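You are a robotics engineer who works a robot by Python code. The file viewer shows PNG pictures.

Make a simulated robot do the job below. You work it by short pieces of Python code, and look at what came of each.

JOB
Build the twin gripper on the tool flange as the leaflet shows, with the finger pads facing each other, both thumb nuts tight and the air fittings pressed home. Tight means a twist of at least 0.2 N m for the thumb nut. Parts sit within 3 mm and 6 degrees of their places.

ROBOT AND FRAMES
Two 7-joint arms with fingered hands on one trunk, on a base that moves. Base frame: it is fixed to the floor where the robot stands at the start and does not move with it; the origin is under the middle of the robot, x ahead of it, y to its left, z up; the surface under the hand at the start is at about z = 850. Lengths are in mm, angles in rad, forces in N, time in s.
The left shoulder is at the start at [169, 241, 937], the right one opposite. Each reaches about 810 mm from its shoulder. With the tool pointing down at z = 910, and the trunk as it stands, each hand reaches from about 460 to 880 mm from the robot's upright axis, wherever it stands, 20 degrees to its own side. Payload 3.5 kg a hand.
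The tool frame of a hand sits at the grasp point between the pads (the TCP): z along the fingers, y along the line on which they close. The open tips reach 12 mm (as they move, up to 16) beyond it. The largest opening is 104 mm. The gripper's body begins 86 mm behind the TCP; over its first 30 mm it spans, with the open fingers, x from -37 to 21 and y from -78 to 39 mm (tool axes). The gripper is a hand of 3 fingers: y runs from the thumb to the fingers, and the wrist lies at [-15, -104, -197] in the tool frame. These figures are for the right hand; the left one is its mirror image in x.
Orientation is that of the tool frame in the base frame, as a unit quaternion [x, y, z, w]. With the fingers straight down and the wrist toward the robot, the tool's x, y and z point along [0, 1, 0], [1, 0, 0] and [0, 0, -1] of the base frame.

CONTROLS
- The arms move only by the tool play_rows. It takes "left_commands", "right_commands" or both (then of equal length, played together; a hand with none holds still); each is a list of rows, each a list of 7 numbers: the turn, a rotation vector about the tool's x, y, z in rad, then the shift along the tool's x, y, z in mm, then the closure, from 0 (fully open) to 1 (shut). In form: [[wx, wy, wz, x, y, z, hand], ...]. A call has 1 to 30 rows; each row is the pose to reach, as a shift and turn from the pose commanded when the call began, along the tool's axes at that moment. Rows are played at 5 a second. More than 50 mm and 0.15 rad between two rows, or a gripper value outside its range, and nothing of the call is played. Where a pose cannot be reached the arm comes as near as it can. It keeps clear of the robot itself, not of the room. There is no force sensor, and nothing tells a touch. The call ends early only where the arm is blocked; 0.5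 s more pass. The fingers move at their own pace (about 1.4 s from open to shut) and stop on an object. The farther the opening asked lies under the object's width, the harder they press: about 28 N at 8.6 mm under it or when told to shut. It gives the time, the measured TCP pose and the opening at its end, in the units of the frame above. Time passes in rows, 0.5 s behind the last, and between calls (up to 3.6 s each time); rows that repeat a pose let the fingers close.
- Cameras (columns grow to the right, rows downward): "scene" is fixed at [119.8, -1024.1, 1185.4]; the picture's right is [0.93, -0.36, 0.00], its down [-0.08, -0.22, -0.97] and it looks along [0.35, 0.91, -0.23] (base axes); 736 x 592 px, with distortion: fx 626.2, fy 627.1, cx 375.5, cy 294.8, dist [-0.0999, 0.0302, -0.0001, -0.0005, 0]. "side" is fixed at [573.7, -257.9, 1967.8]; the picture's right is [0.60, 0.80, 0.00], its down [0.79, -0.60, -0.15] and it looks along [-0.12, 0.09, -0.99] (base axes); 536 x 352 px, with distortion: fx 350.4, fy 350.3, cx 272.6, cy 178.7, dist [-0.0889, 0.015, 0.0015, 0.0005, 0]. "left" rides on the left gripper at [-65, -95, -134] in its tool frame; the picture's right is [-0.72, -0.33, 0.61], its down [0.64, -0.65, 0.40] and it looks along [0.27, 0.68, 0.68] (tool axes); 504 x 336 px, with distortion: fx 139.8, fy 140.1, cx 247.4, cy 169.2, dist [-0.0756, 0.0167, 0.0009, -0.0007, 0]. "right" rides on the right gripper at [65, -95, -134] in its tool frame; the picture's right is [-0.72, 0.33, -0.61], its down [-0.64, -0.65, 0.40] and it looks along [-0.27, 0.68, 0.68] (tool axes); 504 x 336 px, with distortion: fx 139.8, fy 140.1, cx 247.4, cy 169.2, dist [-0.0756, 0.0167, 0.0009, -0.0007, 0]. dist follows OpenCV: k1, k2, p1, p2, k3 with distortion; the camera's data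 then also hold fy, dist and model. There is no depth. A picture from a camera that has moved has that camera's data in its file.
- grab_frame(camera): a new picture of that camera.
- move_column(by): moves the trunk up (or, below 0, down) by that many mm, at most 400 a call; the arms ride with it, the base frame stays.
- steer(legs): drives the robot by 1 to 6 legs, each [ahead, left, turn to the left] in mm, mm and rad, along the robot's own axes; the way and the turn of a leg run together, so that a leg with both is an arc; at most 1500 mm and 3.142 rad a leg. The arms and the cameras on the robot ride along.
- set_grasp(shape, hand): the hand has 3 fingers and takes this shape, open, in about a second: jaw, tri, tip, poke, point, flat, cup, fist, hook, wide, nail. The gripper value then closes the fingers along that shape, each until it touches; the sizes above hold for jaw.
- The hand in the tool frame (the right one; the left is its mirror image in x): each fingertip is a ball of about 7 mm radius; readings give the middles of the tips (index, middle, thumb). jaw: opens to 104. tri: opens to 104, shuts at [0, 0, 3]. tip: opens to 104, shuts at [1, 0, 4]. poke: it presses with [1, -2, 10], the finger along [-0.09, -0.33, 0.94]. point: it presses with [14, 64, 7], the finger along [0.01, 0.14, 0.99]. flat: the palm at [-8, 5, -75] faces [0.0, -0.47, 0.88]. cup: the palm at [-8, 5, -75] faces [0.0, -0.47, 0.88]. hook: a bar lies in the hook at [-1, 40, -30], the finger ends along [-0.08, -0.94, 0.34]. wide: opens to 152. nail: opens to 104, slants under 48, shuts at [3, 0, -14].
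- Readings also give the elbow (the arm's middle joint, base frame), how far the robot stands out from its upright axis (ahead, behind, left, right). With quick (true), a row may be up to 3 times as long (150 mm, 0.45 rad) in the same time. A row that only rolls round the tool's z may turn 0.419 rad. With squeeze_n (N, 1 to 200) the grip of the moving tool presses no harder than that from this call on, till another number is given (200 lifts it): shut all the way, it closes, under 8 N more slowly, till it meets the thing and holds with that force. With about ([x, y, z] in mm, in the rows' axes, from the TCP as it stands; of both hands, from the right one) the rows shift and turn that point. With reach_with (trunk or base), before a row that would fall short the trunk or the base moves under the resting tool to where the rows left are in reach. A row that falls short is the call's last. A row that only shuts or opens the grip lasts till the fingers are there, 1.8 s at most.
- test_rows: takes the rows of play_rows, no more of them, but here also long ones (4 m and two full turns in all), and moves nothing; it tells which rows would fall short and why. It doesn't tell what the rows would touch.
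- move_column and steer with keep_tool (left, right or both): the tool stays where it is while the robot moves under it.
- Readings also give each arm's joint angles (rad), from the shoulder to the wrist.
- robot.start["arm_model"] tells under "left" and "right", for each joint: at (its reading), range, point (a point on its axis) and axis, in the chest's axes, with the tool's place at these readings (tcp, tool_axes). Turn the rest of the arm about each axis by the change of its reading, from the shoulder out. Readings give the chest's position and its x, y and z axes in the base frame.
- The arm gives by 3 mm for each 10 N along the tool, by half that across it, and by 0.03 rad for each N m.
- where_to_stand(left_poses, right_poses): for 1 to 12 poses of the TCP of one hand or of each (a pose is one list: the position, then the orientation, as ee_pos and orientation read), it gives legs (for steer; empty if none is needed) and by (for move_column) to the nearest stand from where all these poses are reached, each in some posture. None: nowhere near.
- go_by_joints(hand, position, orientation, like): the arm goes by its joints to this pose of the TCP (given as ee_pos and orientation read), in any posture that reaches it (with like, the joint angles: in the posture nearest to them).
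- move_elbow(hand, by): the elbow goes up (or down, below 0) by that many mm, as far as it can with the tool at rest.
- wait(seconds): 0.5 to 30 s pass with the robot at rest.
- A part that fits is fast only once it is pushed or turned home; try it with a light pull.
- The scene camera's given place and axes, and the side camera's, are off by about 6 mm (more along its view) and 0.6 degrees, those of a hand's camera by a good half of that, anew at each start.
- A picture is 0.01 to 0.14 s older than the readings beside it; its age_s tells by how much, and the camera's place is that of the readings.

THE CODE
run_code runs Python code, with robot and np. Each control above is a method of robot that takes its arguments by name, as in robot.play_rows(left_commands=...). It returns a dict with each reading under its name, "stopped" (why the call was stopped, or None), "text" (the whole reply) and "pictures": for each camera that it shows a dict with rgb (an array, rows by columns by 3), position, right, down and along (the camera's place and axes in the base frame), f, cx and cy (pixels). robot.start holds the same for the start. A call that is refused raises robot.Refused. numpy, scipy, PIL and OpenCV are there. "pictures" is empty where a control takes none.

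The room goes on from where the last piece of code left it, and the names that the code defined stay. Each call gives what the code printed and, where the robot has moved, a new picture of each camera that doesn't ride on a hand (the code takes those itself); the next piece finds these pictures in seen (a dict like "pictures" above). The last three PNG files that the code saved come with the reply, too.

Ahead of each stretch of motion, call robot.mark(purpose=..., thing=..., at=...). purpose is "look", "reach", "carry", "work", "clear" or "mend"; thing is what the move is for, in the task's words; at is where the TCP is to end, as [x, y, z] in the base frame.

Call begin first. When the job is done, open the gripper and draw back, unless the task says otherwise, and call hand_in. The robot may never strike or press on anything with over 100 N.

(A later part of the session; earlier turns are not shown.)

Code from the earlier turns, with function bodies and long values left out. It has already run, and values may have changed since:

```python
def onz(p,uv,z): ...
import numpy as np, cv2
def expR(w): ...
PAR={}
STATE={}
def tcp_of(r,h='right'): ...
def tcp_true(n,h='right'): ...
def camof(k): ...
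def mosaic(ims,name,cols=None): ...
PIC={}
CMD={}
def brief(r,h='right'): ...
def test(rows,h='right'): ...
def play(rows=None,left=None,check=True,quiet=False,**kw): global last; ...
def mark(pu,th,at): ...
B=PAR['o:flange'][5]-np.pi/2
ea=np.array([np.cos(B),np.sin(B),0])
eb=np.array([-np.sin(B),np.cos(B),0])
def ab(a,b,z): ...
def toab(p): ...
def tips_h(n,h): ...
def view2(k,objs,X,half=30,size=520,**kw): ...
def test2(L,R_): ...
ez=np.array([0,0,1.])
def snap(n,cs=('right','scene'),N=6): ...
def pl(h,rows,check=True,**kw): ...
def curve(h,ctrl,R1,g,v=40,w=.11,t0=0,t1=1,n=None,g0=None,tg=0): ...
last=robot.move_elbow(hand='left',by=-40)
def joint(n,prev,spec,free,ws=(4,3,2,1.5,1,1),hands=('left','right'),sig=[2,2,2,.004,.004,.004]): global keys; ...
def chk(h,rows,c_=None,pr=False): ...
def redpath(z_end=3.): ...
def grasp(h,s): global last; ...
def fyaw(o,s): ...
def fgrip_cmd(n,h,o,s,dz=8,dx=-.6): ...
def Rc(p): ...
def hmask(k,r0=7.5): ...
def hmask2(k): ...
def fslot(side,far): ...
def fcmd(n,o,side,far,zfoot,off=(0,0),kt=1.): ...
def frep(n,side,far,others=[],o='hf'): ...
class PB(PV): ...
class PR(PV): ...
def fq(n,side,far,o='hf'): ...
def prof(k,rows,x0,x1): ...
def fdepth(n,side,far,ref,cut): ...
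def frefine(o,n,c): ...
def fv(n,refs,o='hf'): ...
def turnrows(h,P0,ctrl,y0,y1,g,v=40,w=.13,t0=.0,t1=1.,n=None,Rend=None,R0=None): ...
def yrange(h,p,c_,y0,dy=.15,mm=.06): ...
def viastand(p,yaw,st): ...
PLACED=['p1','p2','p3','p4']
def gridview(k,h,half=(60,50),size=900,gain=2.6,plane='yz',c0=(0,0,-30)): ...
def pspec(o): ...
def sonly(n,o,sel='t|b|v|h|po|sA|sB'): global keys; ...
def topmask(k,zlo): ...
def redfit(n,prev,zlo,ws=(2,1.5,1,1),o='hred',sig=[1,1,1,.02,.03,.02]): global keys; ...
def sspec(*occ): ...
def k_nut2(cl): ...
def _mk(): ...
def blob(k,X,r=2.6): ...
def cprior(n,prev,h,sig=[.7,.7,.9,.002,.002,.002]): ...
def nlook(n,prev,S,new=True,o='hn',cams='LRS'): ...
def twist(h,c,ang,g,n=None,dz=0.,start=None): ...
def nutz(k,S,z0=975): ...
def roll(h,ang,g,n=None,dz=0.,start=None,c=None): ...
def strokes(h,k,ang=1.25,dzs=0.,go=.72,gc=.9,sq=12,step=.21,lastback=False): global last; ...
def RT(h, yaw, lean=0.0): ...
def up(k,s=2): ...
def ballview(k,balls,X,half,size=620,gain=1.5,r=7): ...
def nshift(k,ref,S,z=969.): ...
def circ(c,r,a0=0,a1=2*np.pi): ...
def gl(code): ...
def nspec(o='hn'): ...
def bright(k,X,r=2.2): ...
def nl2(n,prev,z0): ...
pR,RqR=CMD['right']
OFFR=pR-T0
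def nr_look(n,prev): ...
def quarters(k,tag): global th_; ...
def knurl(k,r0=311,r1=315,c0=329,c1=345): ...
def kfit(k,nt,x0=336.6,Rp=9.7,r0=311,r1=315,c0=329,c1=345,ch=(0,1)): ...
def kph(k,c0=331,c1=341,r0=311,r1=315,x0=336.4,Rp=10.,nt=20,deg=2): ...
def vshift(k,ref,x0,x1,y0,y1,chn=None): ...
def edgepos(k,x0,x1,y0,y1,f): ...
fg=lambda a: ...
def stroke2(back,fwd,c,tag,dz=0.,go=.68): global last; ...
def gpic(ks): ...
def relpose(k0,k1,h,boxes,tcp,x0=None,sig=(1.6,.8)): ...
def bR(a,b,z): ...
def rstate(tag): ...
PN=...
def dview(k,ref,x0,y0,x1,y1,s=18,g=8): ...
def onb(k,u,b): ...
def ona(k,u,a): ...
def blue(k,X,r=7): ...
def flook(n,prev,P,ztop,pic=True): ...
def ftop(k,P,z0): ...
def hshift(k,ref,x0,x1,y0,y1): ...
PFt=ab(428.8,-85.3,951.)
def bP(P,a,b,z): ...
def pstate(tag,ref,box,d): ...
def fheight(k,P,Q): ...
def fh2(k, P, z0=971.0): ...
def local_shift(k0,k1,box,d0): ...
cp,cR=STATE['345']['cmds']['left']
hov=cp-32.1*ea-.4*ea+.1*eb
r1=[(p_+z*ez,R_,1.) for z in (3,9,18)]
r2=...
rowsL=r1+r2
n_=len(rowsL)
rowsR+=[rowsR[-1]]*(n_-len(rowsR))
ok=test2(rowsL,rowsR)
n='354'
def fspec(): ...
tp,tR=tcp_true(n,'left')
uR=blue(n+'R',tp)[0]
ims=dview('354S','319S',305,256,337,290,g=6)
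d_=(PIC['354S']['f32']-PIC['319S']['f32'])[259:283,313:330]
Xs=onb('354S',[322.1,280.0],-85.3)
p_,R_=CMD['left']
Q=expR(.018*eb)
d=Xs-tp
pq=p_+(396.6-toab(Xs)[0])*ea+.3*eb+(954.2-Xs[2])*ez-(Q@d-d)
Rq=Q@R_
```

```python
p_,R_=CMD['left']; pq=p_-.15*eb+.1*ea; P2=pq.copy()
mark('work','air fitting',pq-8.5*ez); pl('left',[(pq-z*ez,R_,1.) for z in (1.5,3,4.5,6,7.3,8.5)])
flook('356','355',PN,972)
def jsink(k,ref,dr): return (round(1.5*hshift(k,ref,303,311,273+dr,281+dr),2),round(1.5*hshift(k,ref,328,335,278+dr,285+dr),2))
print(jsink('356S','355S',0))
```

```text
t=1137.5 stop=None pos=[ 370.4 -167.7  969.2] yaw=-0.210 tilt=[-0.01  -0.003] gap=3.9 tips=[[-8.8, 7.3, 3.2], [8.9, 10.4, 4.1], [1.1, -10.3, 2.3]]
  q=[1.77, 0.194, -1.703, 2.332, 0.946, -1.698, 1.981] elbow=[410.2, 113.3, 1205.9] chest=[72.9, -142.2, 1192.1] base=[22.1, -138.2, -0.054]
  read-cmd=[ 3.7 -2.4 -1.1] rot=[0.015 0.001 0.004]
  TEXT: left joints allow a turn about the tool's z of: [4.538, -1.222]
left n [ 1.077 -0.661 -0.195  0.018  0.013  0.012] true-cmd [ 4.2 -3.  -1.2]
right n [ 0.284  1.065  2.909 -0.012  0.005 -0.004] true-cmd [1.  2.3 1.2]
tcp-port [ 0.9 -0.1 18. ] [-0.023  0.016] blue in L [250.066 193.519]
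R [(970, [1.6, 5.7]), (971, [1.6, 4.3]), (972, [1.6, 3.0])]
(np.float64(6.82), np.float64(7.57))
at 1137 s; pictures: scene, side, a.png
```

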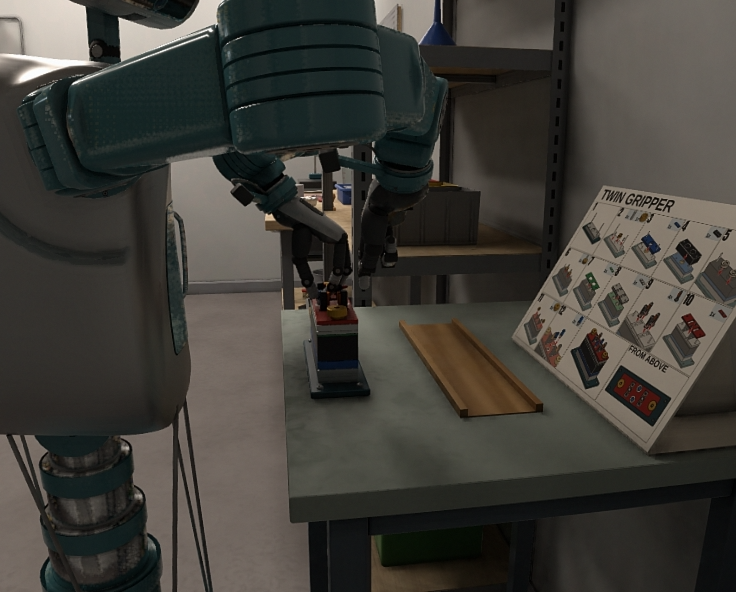

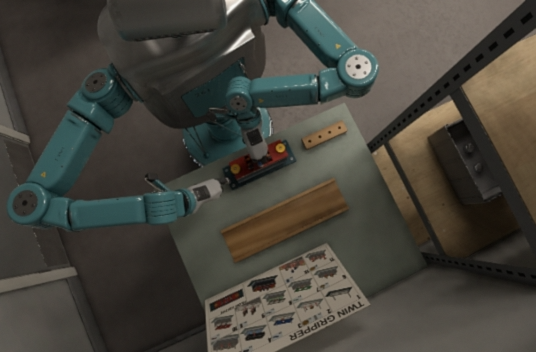

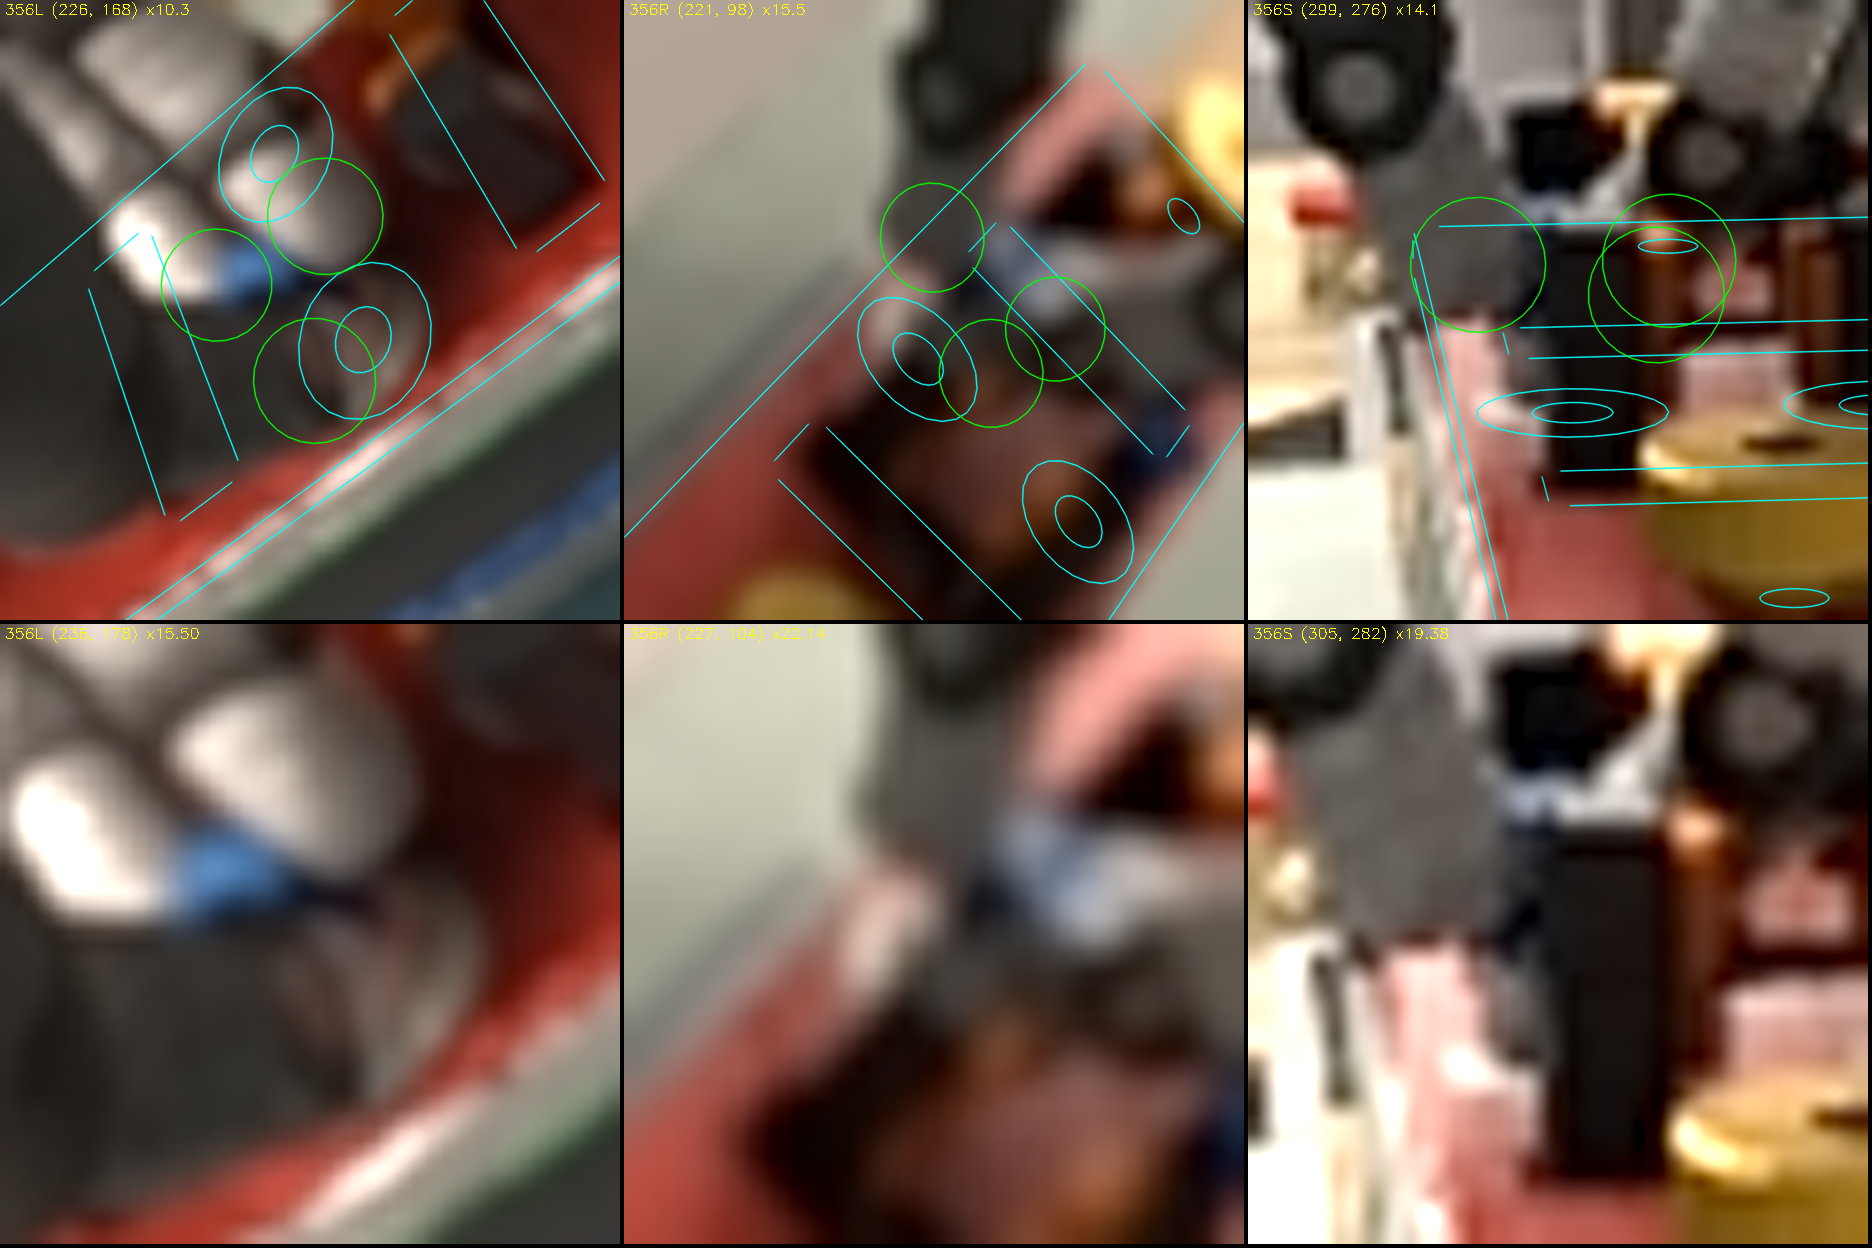

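```python
def hexp(k):
    a=PIC[k]['f32'][296:309,316:320]; return a[...,0].mean(1).round().astype(int)
print('355',hexp('355S')); print('356',hexp('356S'))
p_,R_=CMD['left']; tags=['356']
mark('work','air fitting',p_-7*ez)
play(None,left=[(p_,R_,1.),(p_-1.5*ez,R_,1.),(p_-3*ez,R_,1.)],quiet=True,check=False,squeeze_n=24)
for i,d in enumerate((3,6.5)):
    if i: play(None,left=[(p_-(d-1.5)*ez,R_,1.),(p_-d*ez,R_,1.)],quiet=True,check=False)
    t='357%d'%i; snap(t,('scene','left'),N=16); cprior(t,'356','left'); tags.append(t)
    print(t,d,last['left_fingertips'],(tcp_of(last,'left')[0]-CMD['left'][0]).round(1),jsink(t+'S','356S',5),blue(t+'L',tcp_true(t,'left')[0])[0],hexp(t+'S'))
Xc=np.r_[PN[:2],962]
mosaic([view2(t+'S',[],Xc,half=14,size=560,lines=False,gain=2.4) for t in tags]+[view2(t+'L',[],Xc,half=20,size=560,lines=False,gain=2.) for t in tags],'a.png',3)
```

```text
355 [ 44  47  44  41  39  87  90 103  97 118 105  98  94]
356 [16 12 13 30 44 54 51 49 63 95 79 74 72]
code719:12: RuntimeWarning: invalid value encountered in divide
  return np.array([(w*uu).sum(),(w*vv).sum()])/w.sum(),w
3570 3 [[-9.3, 4.2, 3.1], [9.7, 9.2, 4.1], [-2.0, 3.4, -2.7]] [ 4.1 -2.   2.4] (np.float64(8.92), np.float64(-0.83)) [nan nan] [ 49  73  92  43  62 129  94  72  88 125 111 106 104]
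3571 6.5 [[-10.5, 4.7, 3.1], [8.8, 9.7, 4.4], [-3.3, 2.5, -1.9]] [ 3.5 -1.4  4.9] (np.float64(8.92), np.float64(-6.98)) [nan nan] [ 49  67  84  46  61 142 109  78  95 129 113 107 105]
at 1139 s; pictures: scene, side, a.png
```

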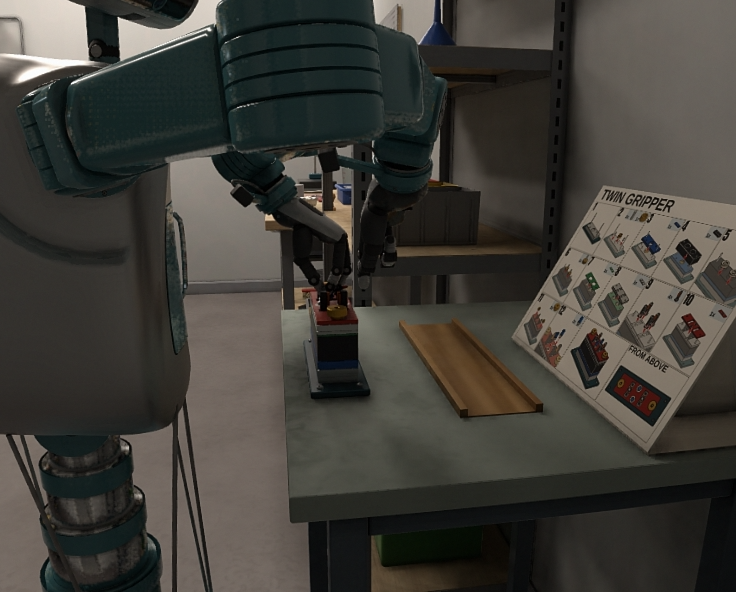

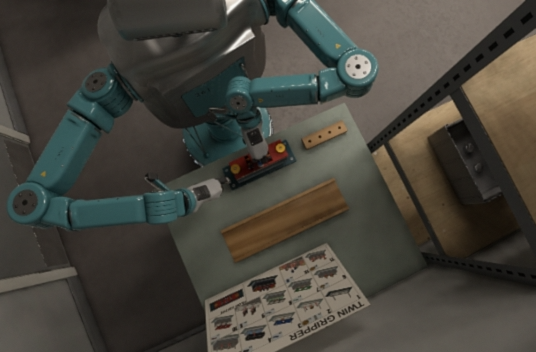

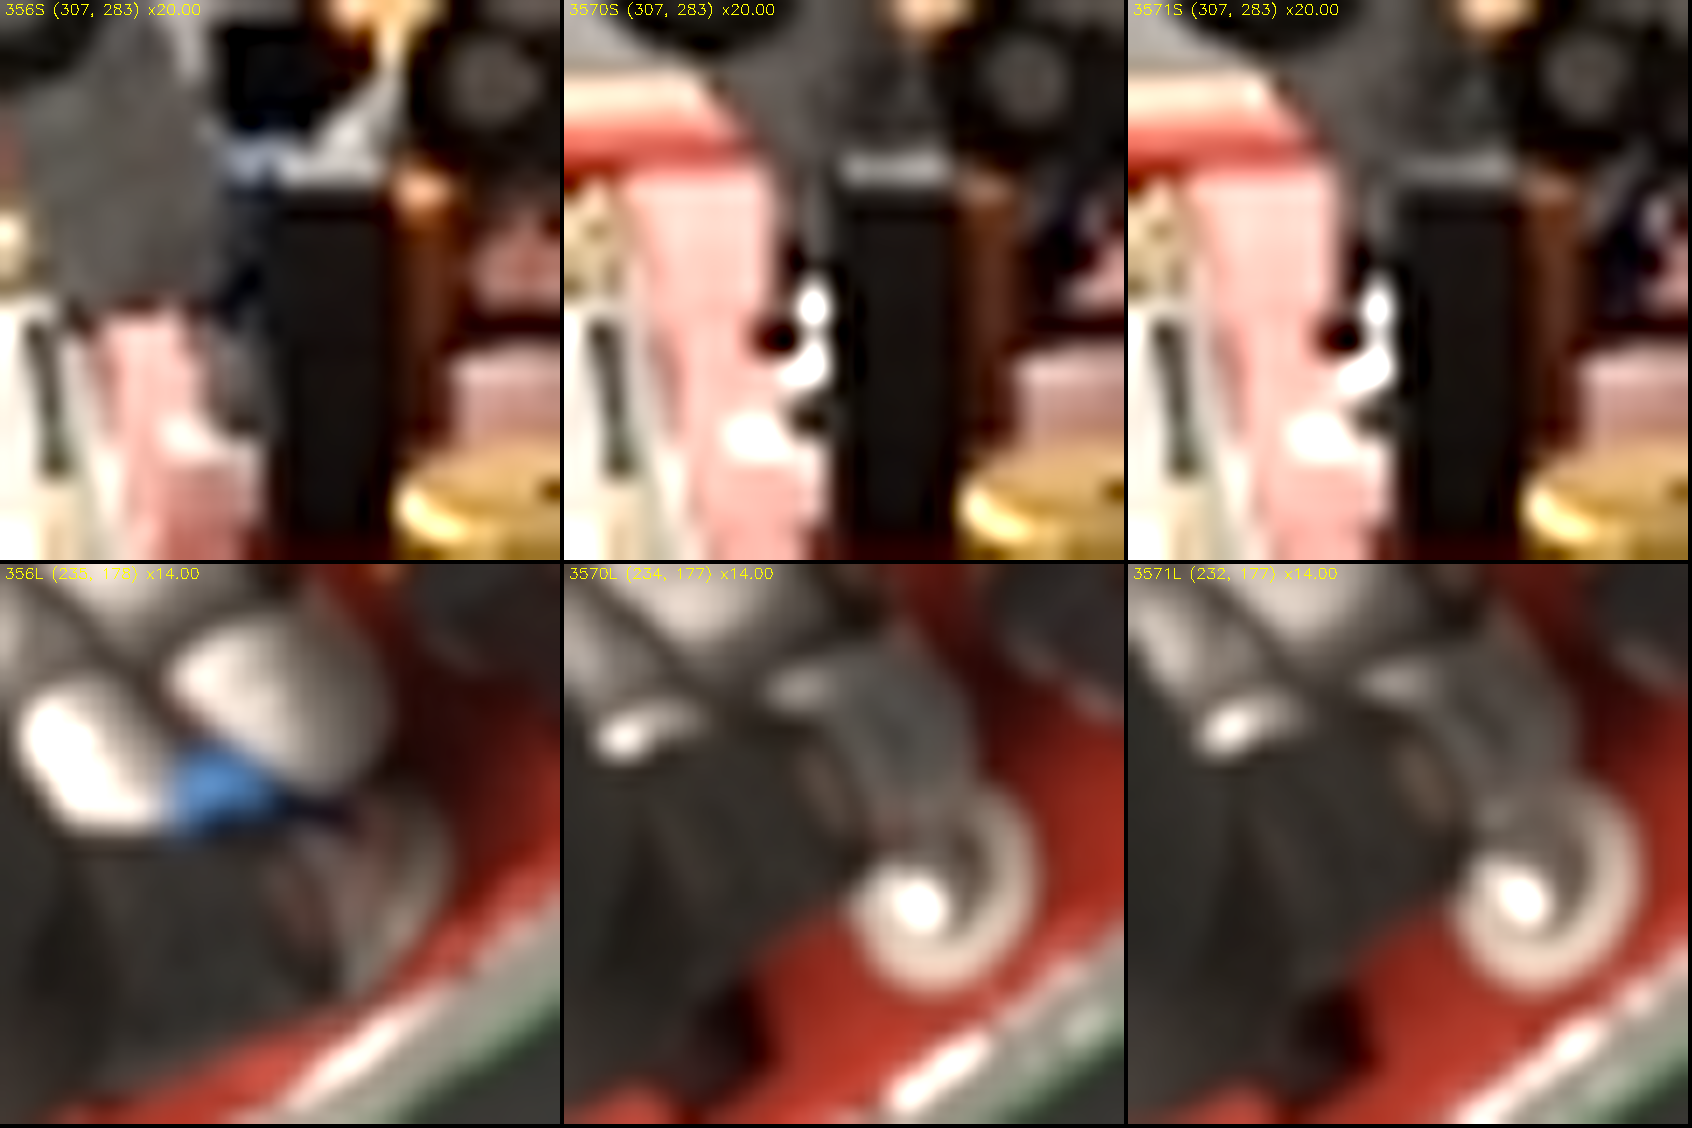

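```python
snap('358',('left','right','scene','side'),N=24); n='358'
cprior(n,'356','left',[2,2,2,.004,.004,.004]); cprior(n,'356','right')
PAR['n:358:left']=PAR['n:356:left'].copy()
joint(n,None,fspec(),[],ws=(2,1.5,1))
print([toab(t).round(1) for t in tips_h(n,'left')],toab(tcp_true(n,'left')[0])); brief(last,'left')
Xc=ab(405,-85,962)
mosaic([view2(n+'S',[],Xc,half=20,size=900,lines=False,gain=3.),view2(n+'R',[],Xc,half=18,size=900,lines=False,gain=2.2)],'a.png',2)
mosaic([view2(n+'L',[],Xc,half=30,size=900,lines=False,gain=2.4),view2(n+'R',['red','f1'],Xc,half=18,size=900,pts=False,gain=2.2)],'b.png',2)
print([k for k in PIC if k.startswith('358')])
```

```text
left n [ 2.658 -0.696  1.235  0.013  0.022  0.007] true-cmd [ 5.3 -1.3  5.6]
right n [ 1.201  0.891  2.383 -0.011  0.009 -0.004] true-cmd [0.8 2.6 1.2]
[array([403.7, -94. , 966.1]), array([408.4, -74.6, 964.9]), array([401.5, -86.9, 971.2])] [398.9 -83.6 969.4]
t=1139.2 stop=None pos=[ 370.2 -166.7  968.7] yaw=-0.205 tilt=[-0.003  0.   ] gap=2.9 tips=[[-10.5, 4.7, 3.1], [8.8, 9.7, 4.4], [-3.3, 2.5, -1.9]]
  q=[1.768, 0.192, -1.707, 2.33, 0.939, -1.707, 1.983] elbow=[409.2, 108.9, 1202.8] chest=[73.6, -141.1, 1192.2] base=[22.2, -138.2, -0.054]
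  read-cmd=[ 3.5 -1.4  4.9] rot=[ 0.018 -0.007  0.009]
  TEXT: left joints allow a turn about the tool's z of: [4.538, -1.047]
['358L', '358R', '358S', '358D']
at 1139 s; pictures: a.png, b.png
```

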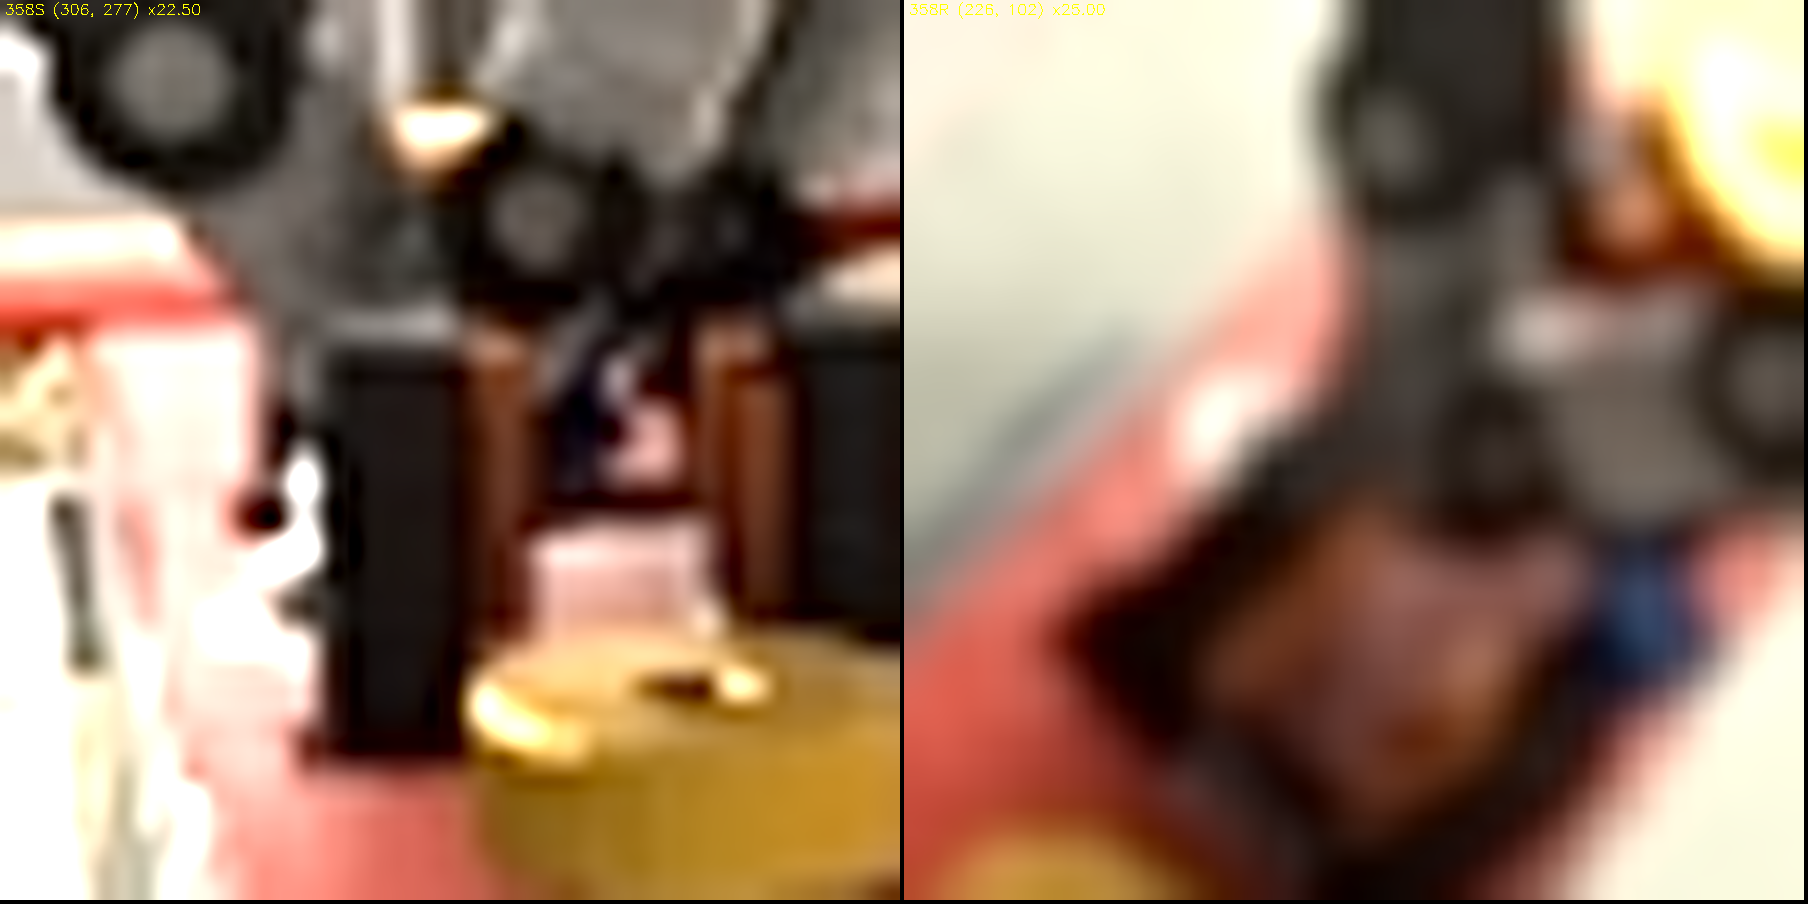

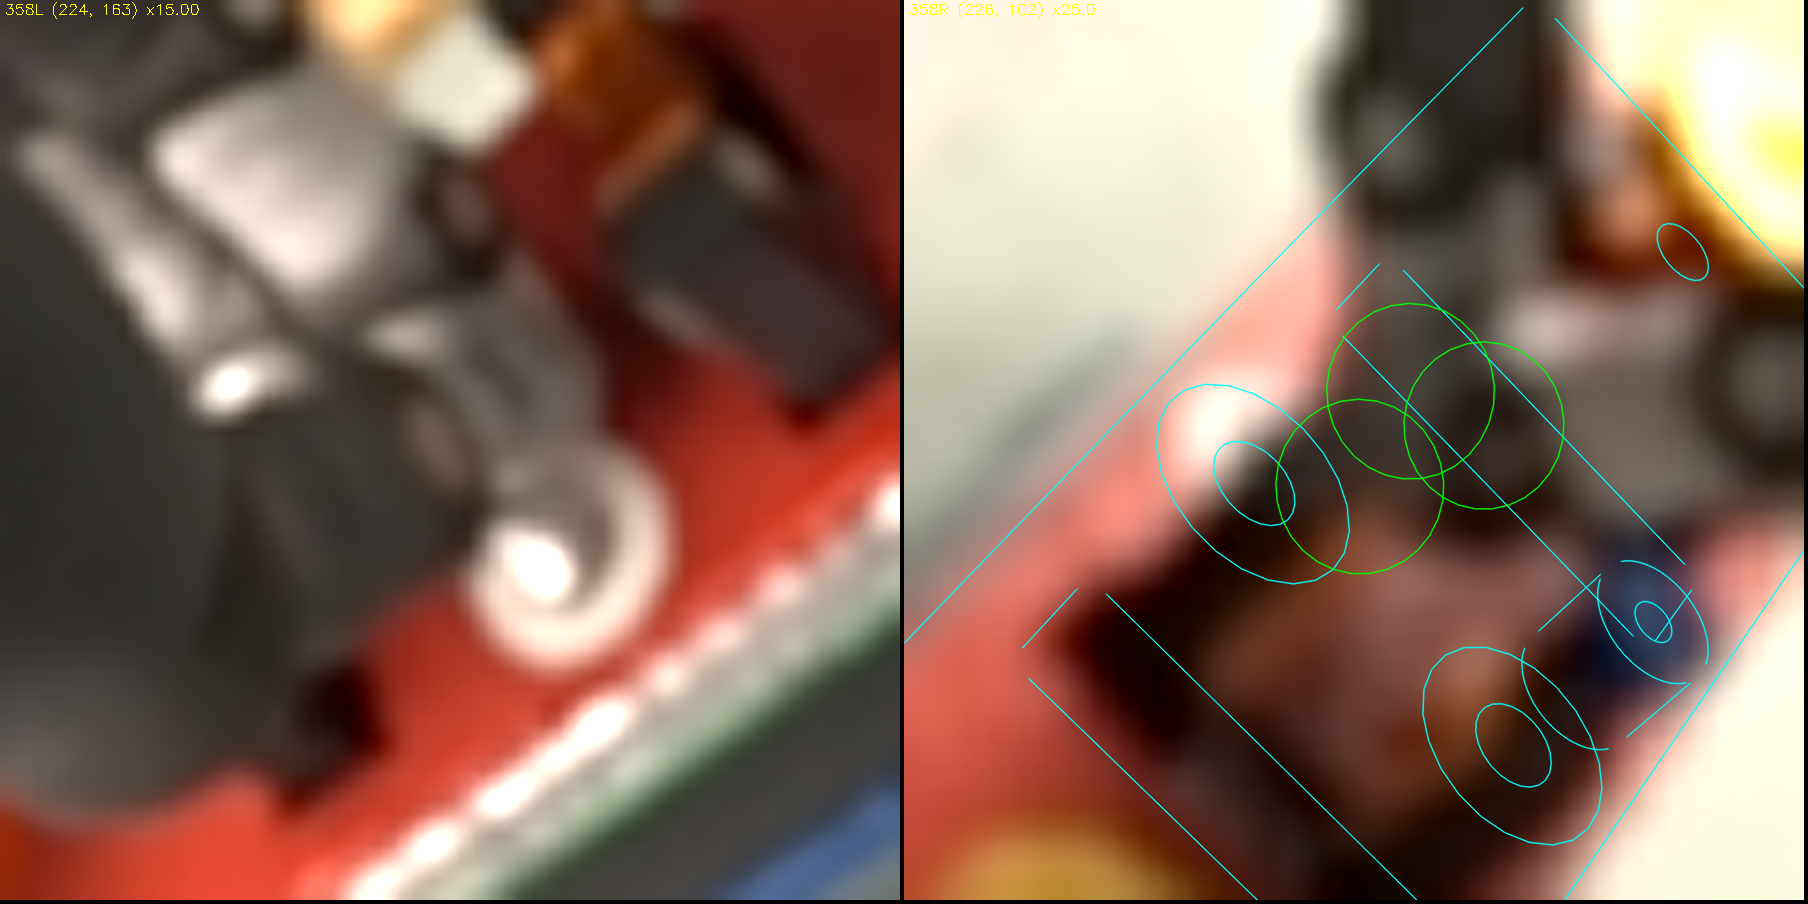

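```python
snap('359',('left','right','scene','side'),N=16)
for h in ('left','right'): cprior('359','358',h)
Xc=ab(403,-85,962)
mosaic([view2('359'+c,[],Xc,half=hh,size=640,lines=l,gain=g) for l in (False,True) for c,hh,g in (('L',32,1.9),('R',26,1.6),('S',26,2.4))],'a.png',3)
up('359L',3).save('b.png'); up('359R',3).save('c.png')
print({k:v for k,v in last.items() if k not in('pictures','text')})
```

```text
{'stopped': None, 'time': 1139.2, 'left_ee_pos': [370.2, -166.7, 968.7], 'left_orientation': [0.776, 0.631, -0.001, -0.001], 'left_finger_gap': 2.9, 'left_shape': 'tri', 'left_fingertips': [[-10.5, 4.7, 3.1], [8.8, 9.7, 4.4], [-3.3, 2.5, -1.9]], 'left_joint angles': [1.768, 0.192, -1.707, 2.33, 0.939, -1.707, 1.983], 'left_elbow': [409.2, 108.9, 1202.8], 'right_ee_pos': [394.1, -344.6, 1011.2], 'right_orientation': [0.107, 0.993, -0.059, -0.001], 'right_finger_gap': 0.1, 'right_shape': 'point', 'right_fingertips': [[14.2, 63.3, -0.1], [-9.6, -7.4, -57.3], [16.9, 31.0, -27.0]], 'right_joint angles': [1.957, 1.119, -1.751, 2.204, 1.868, -1.042, -0.389], 'right_elbow': [221.8, -647.3, 1223.6], "left joints allow a turn about the tool's z of": [4.538, -1.047], 'trunk travel left (down, up)': [-282.0, 472.0], 'robot x, y, heading': [22.2, -138.2, -0.054], 'stands out': [435.0, 240.0, 339.0, 564.0], 'chest position': [73.6, -141.1, 1192.2], 'chest axes': [[0.9891, -0.0515, -0.1376], [0.052, 0.9986, -0.0004], [0.1374, -0.0068, 0.9905]]}
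at 1139 s; pictures: a.png, b.png, c.png
```

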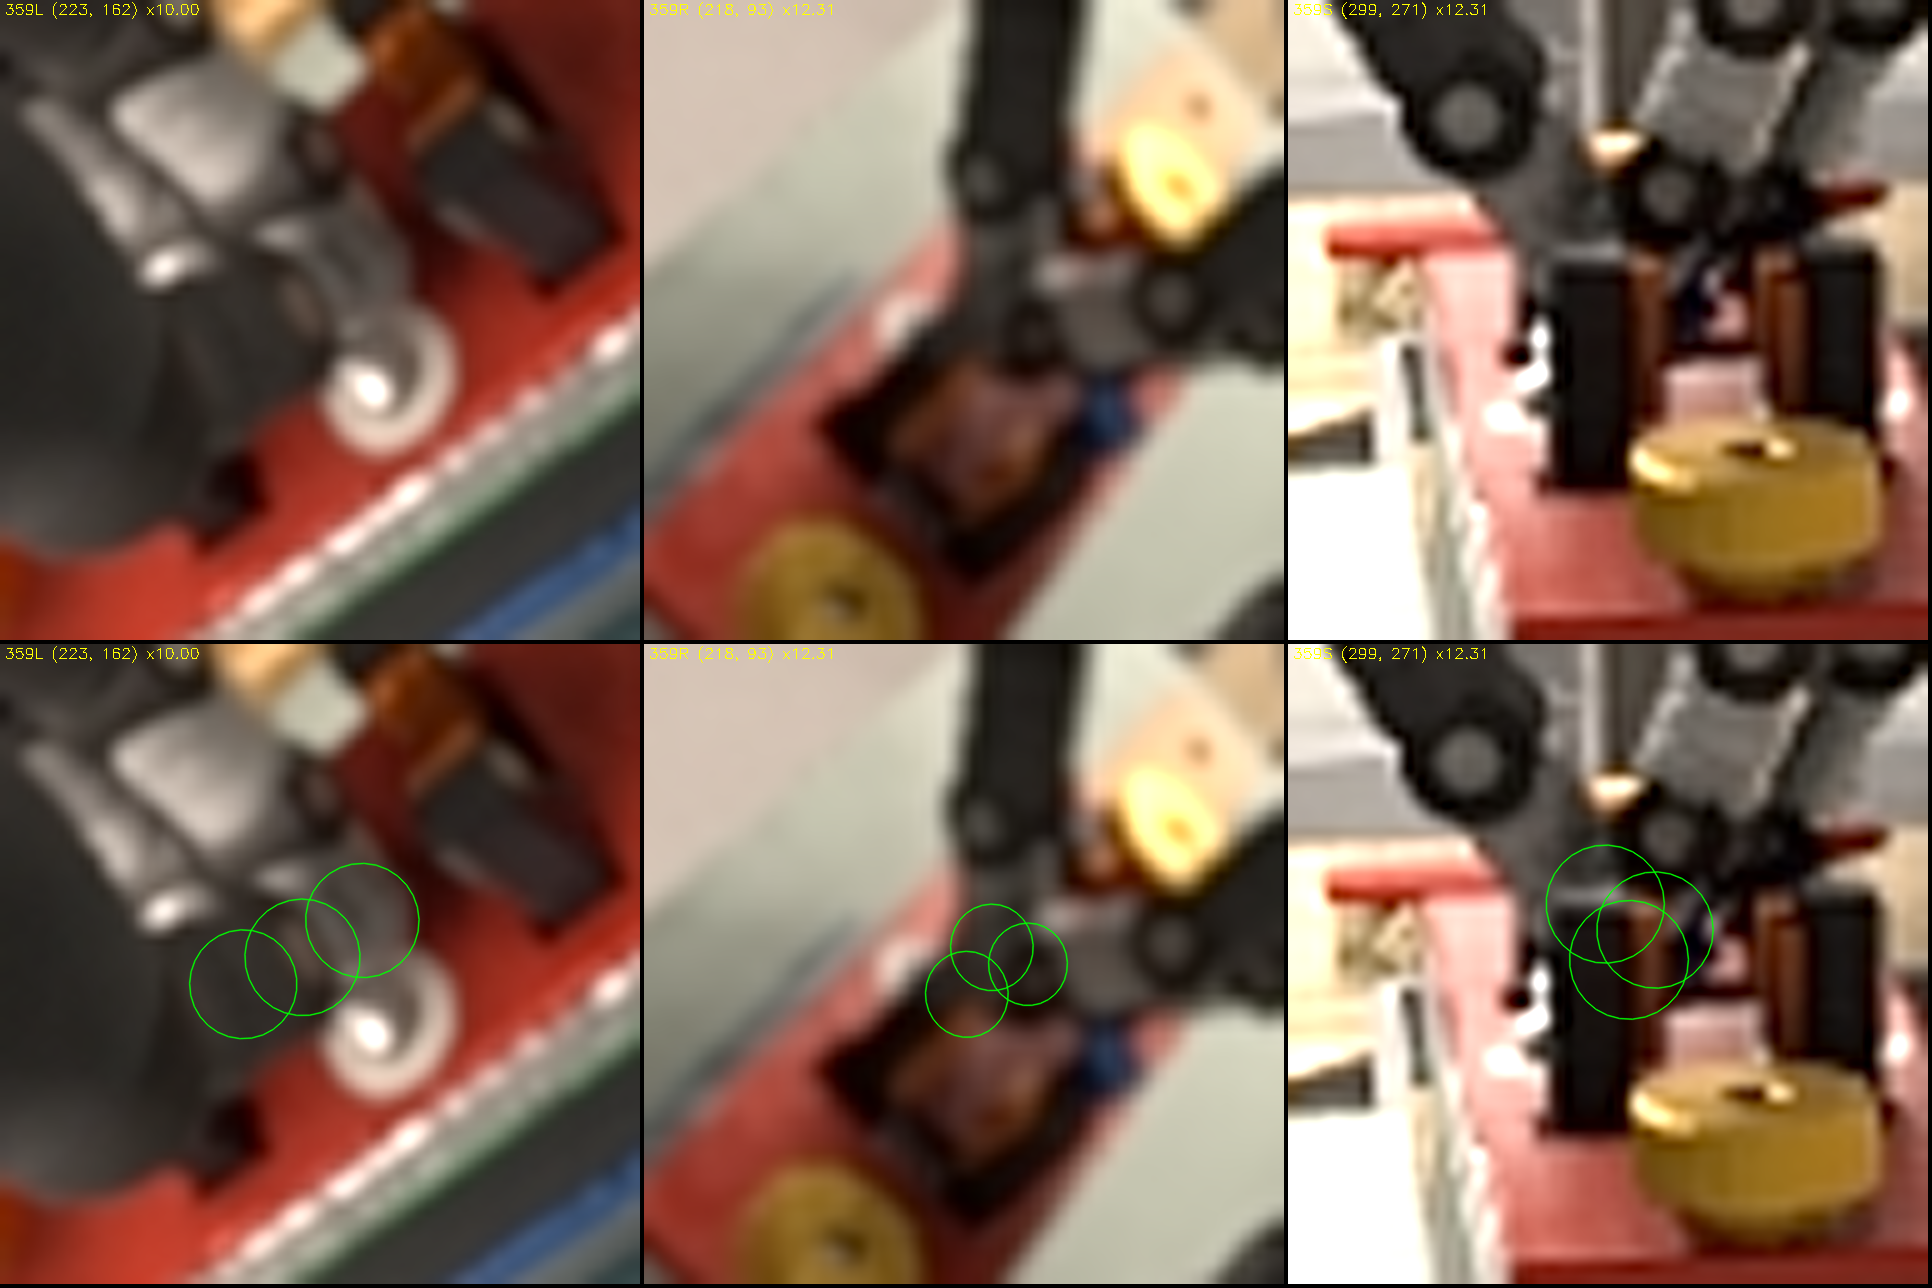

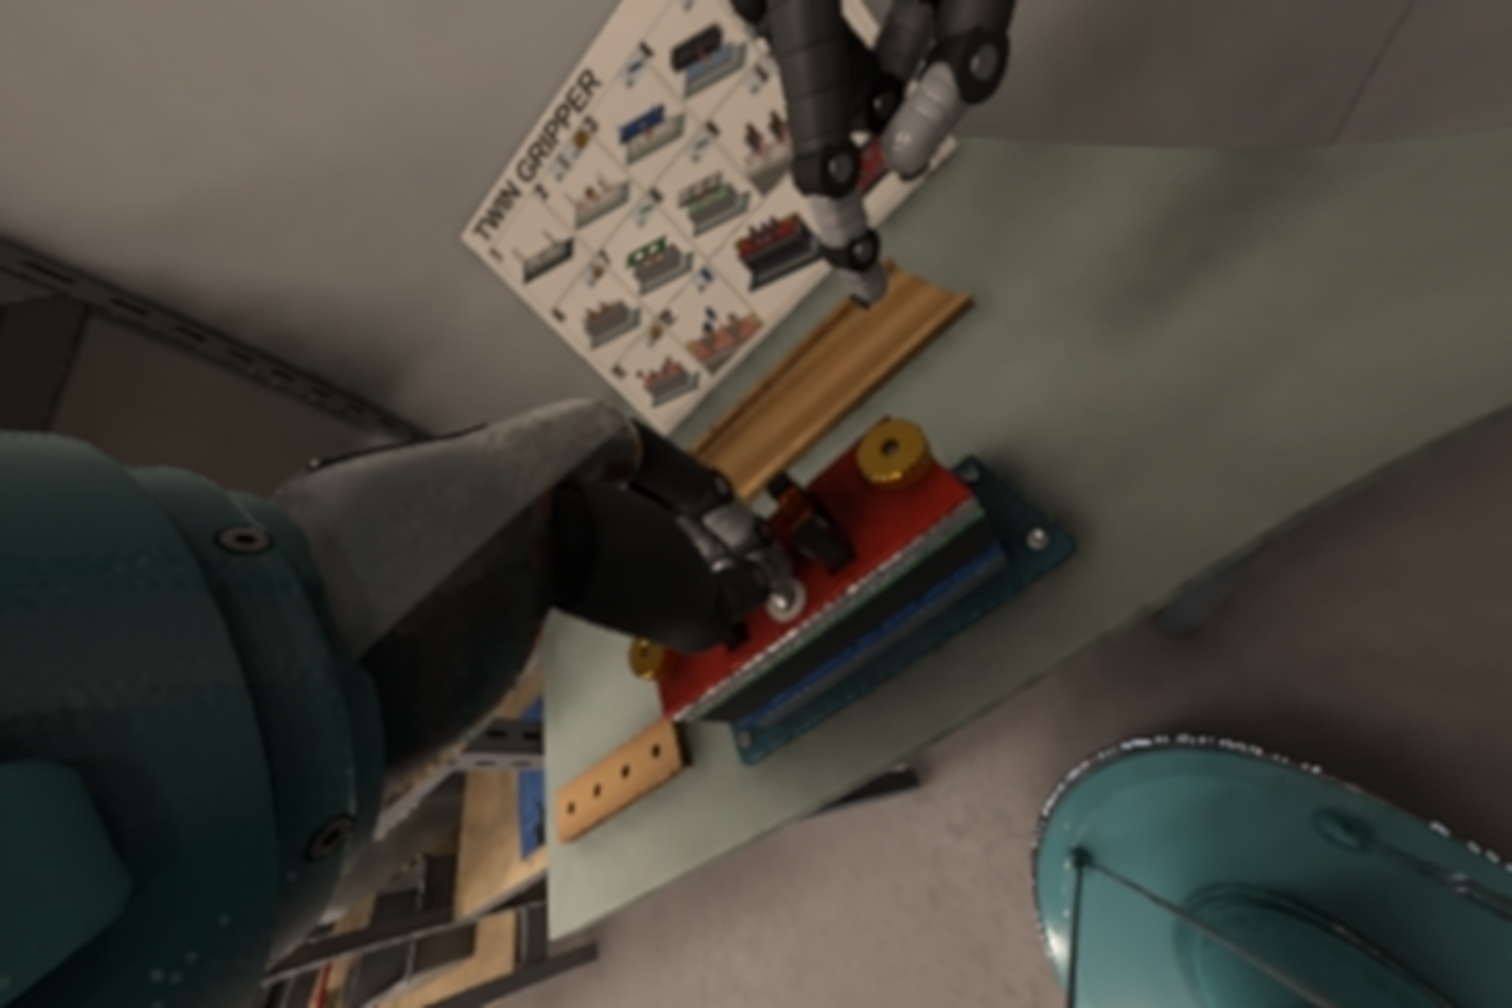

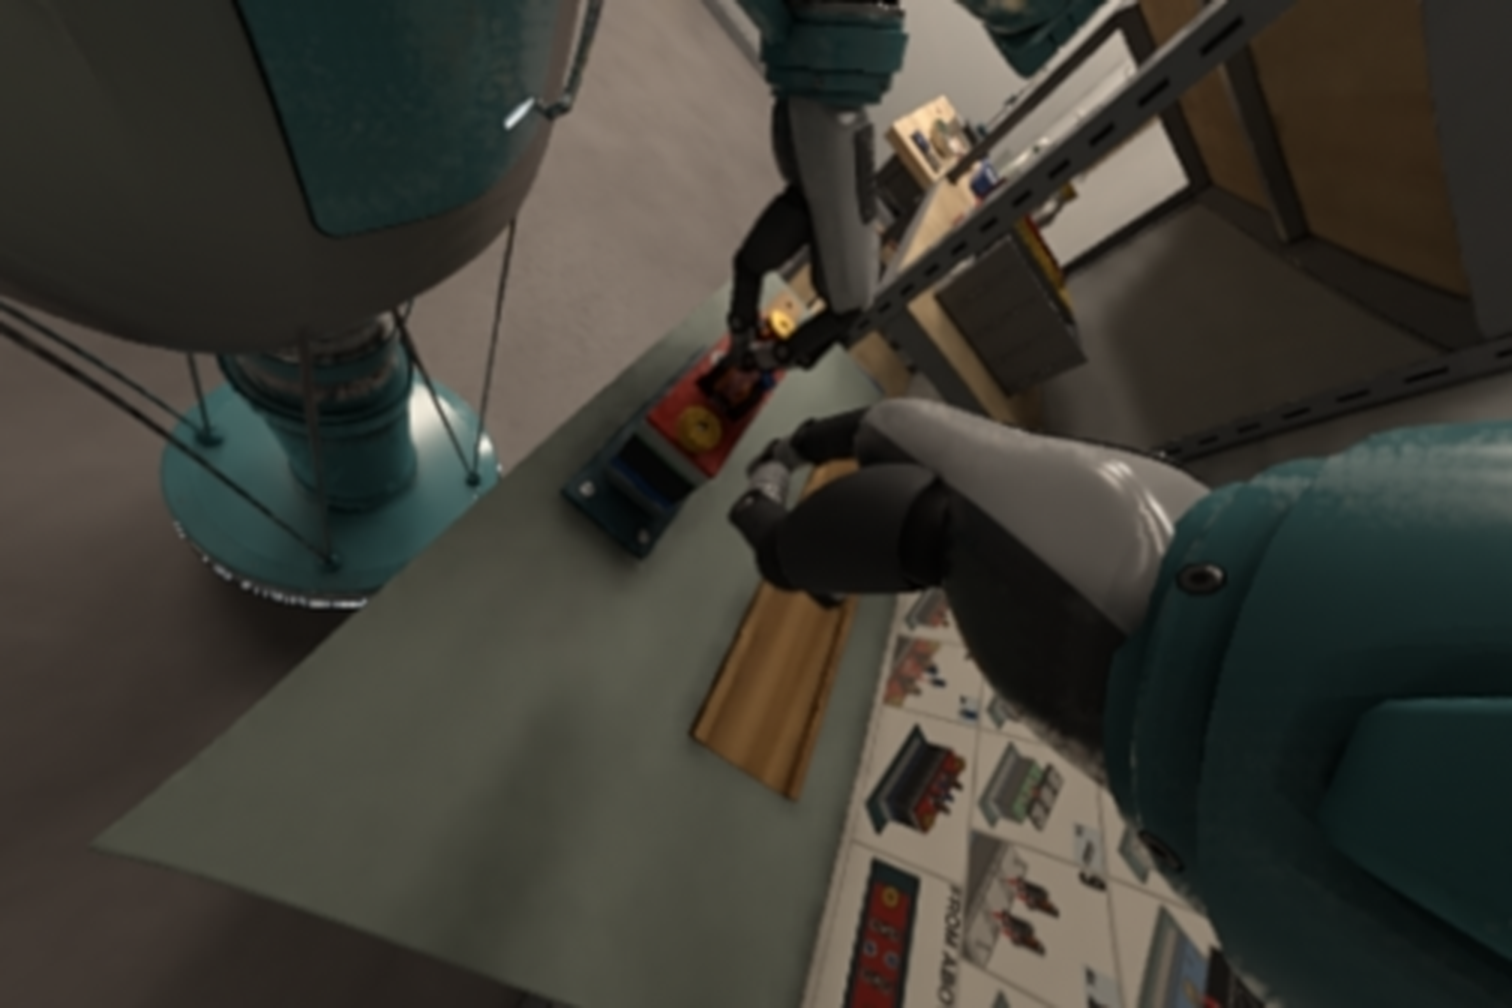

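```python
print(list(STATE.keys())[-14:])
ks=[k for k in list(STATE.keys())[-7:]]
ims=[]
for c,hh,g in (('L',22,1.6),('S',20,2.0),('R',20,1.6)):
    for k in ks[-5:]:
        if k+c in PIC: ims.append(view2(k+c,[],ab(403,-85,960),half=hh,size=390,lines=False,gain=g))
        else: ims.append(np.zeros((390,390,3),np.uint8))
mosaic(ims,'a.png',5)
for k in ks[-5:]:
    try: print(k,toab(tcp_true(k,'left')[0]).round(1),[toab(t).round(1).tolist() for t in tips_h(k,'left')],toab(STATE[k]['cmds']['left'][0]).round(1))
    except Exception as e: print(k,e)
```

```text
['3510', '3511', '3512', '3513', '3514', '352', '353', '354', '355', '356', '3570', '3571', '358', '359']
356 [398.2 -85.6 969.2] [[405.6, -94.2, 965.7], [408.3, -76.5, 964.9], [387.8, -84.7, 967.2]] [393.5 -83.5 970.3]
3570 [398.2 -85.6 966.2] [[402.5, -94.8, 962.9], [407.1, -75.7, 962.0], [401.7, -87.6, 968.8]] [393.5 -83.5 967.3]
3571 [398.2 -85.6 962.7] [[403.0, -96.0, 959.4], [407.6, -76.6, 958.1], [400.8, -88.9, 964.5]] [393.5 -83.5 963.8]
358 [398.9 -83.6 969.4] [[403.7, -94.0, 966.1], [408.4, -74.6, 964.9], [401.5, -86.9, 971.2]] [393.5 -83.5 963.8]
359 [398.9 -83.6 969.4] [[403.7, -94.0, 966.1], [408.4, -74.6, 964.9], [401.5, -86.9, 971.2]] [393.5 -83.5 963.8]
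at 1139 s; pictures: a.png
```

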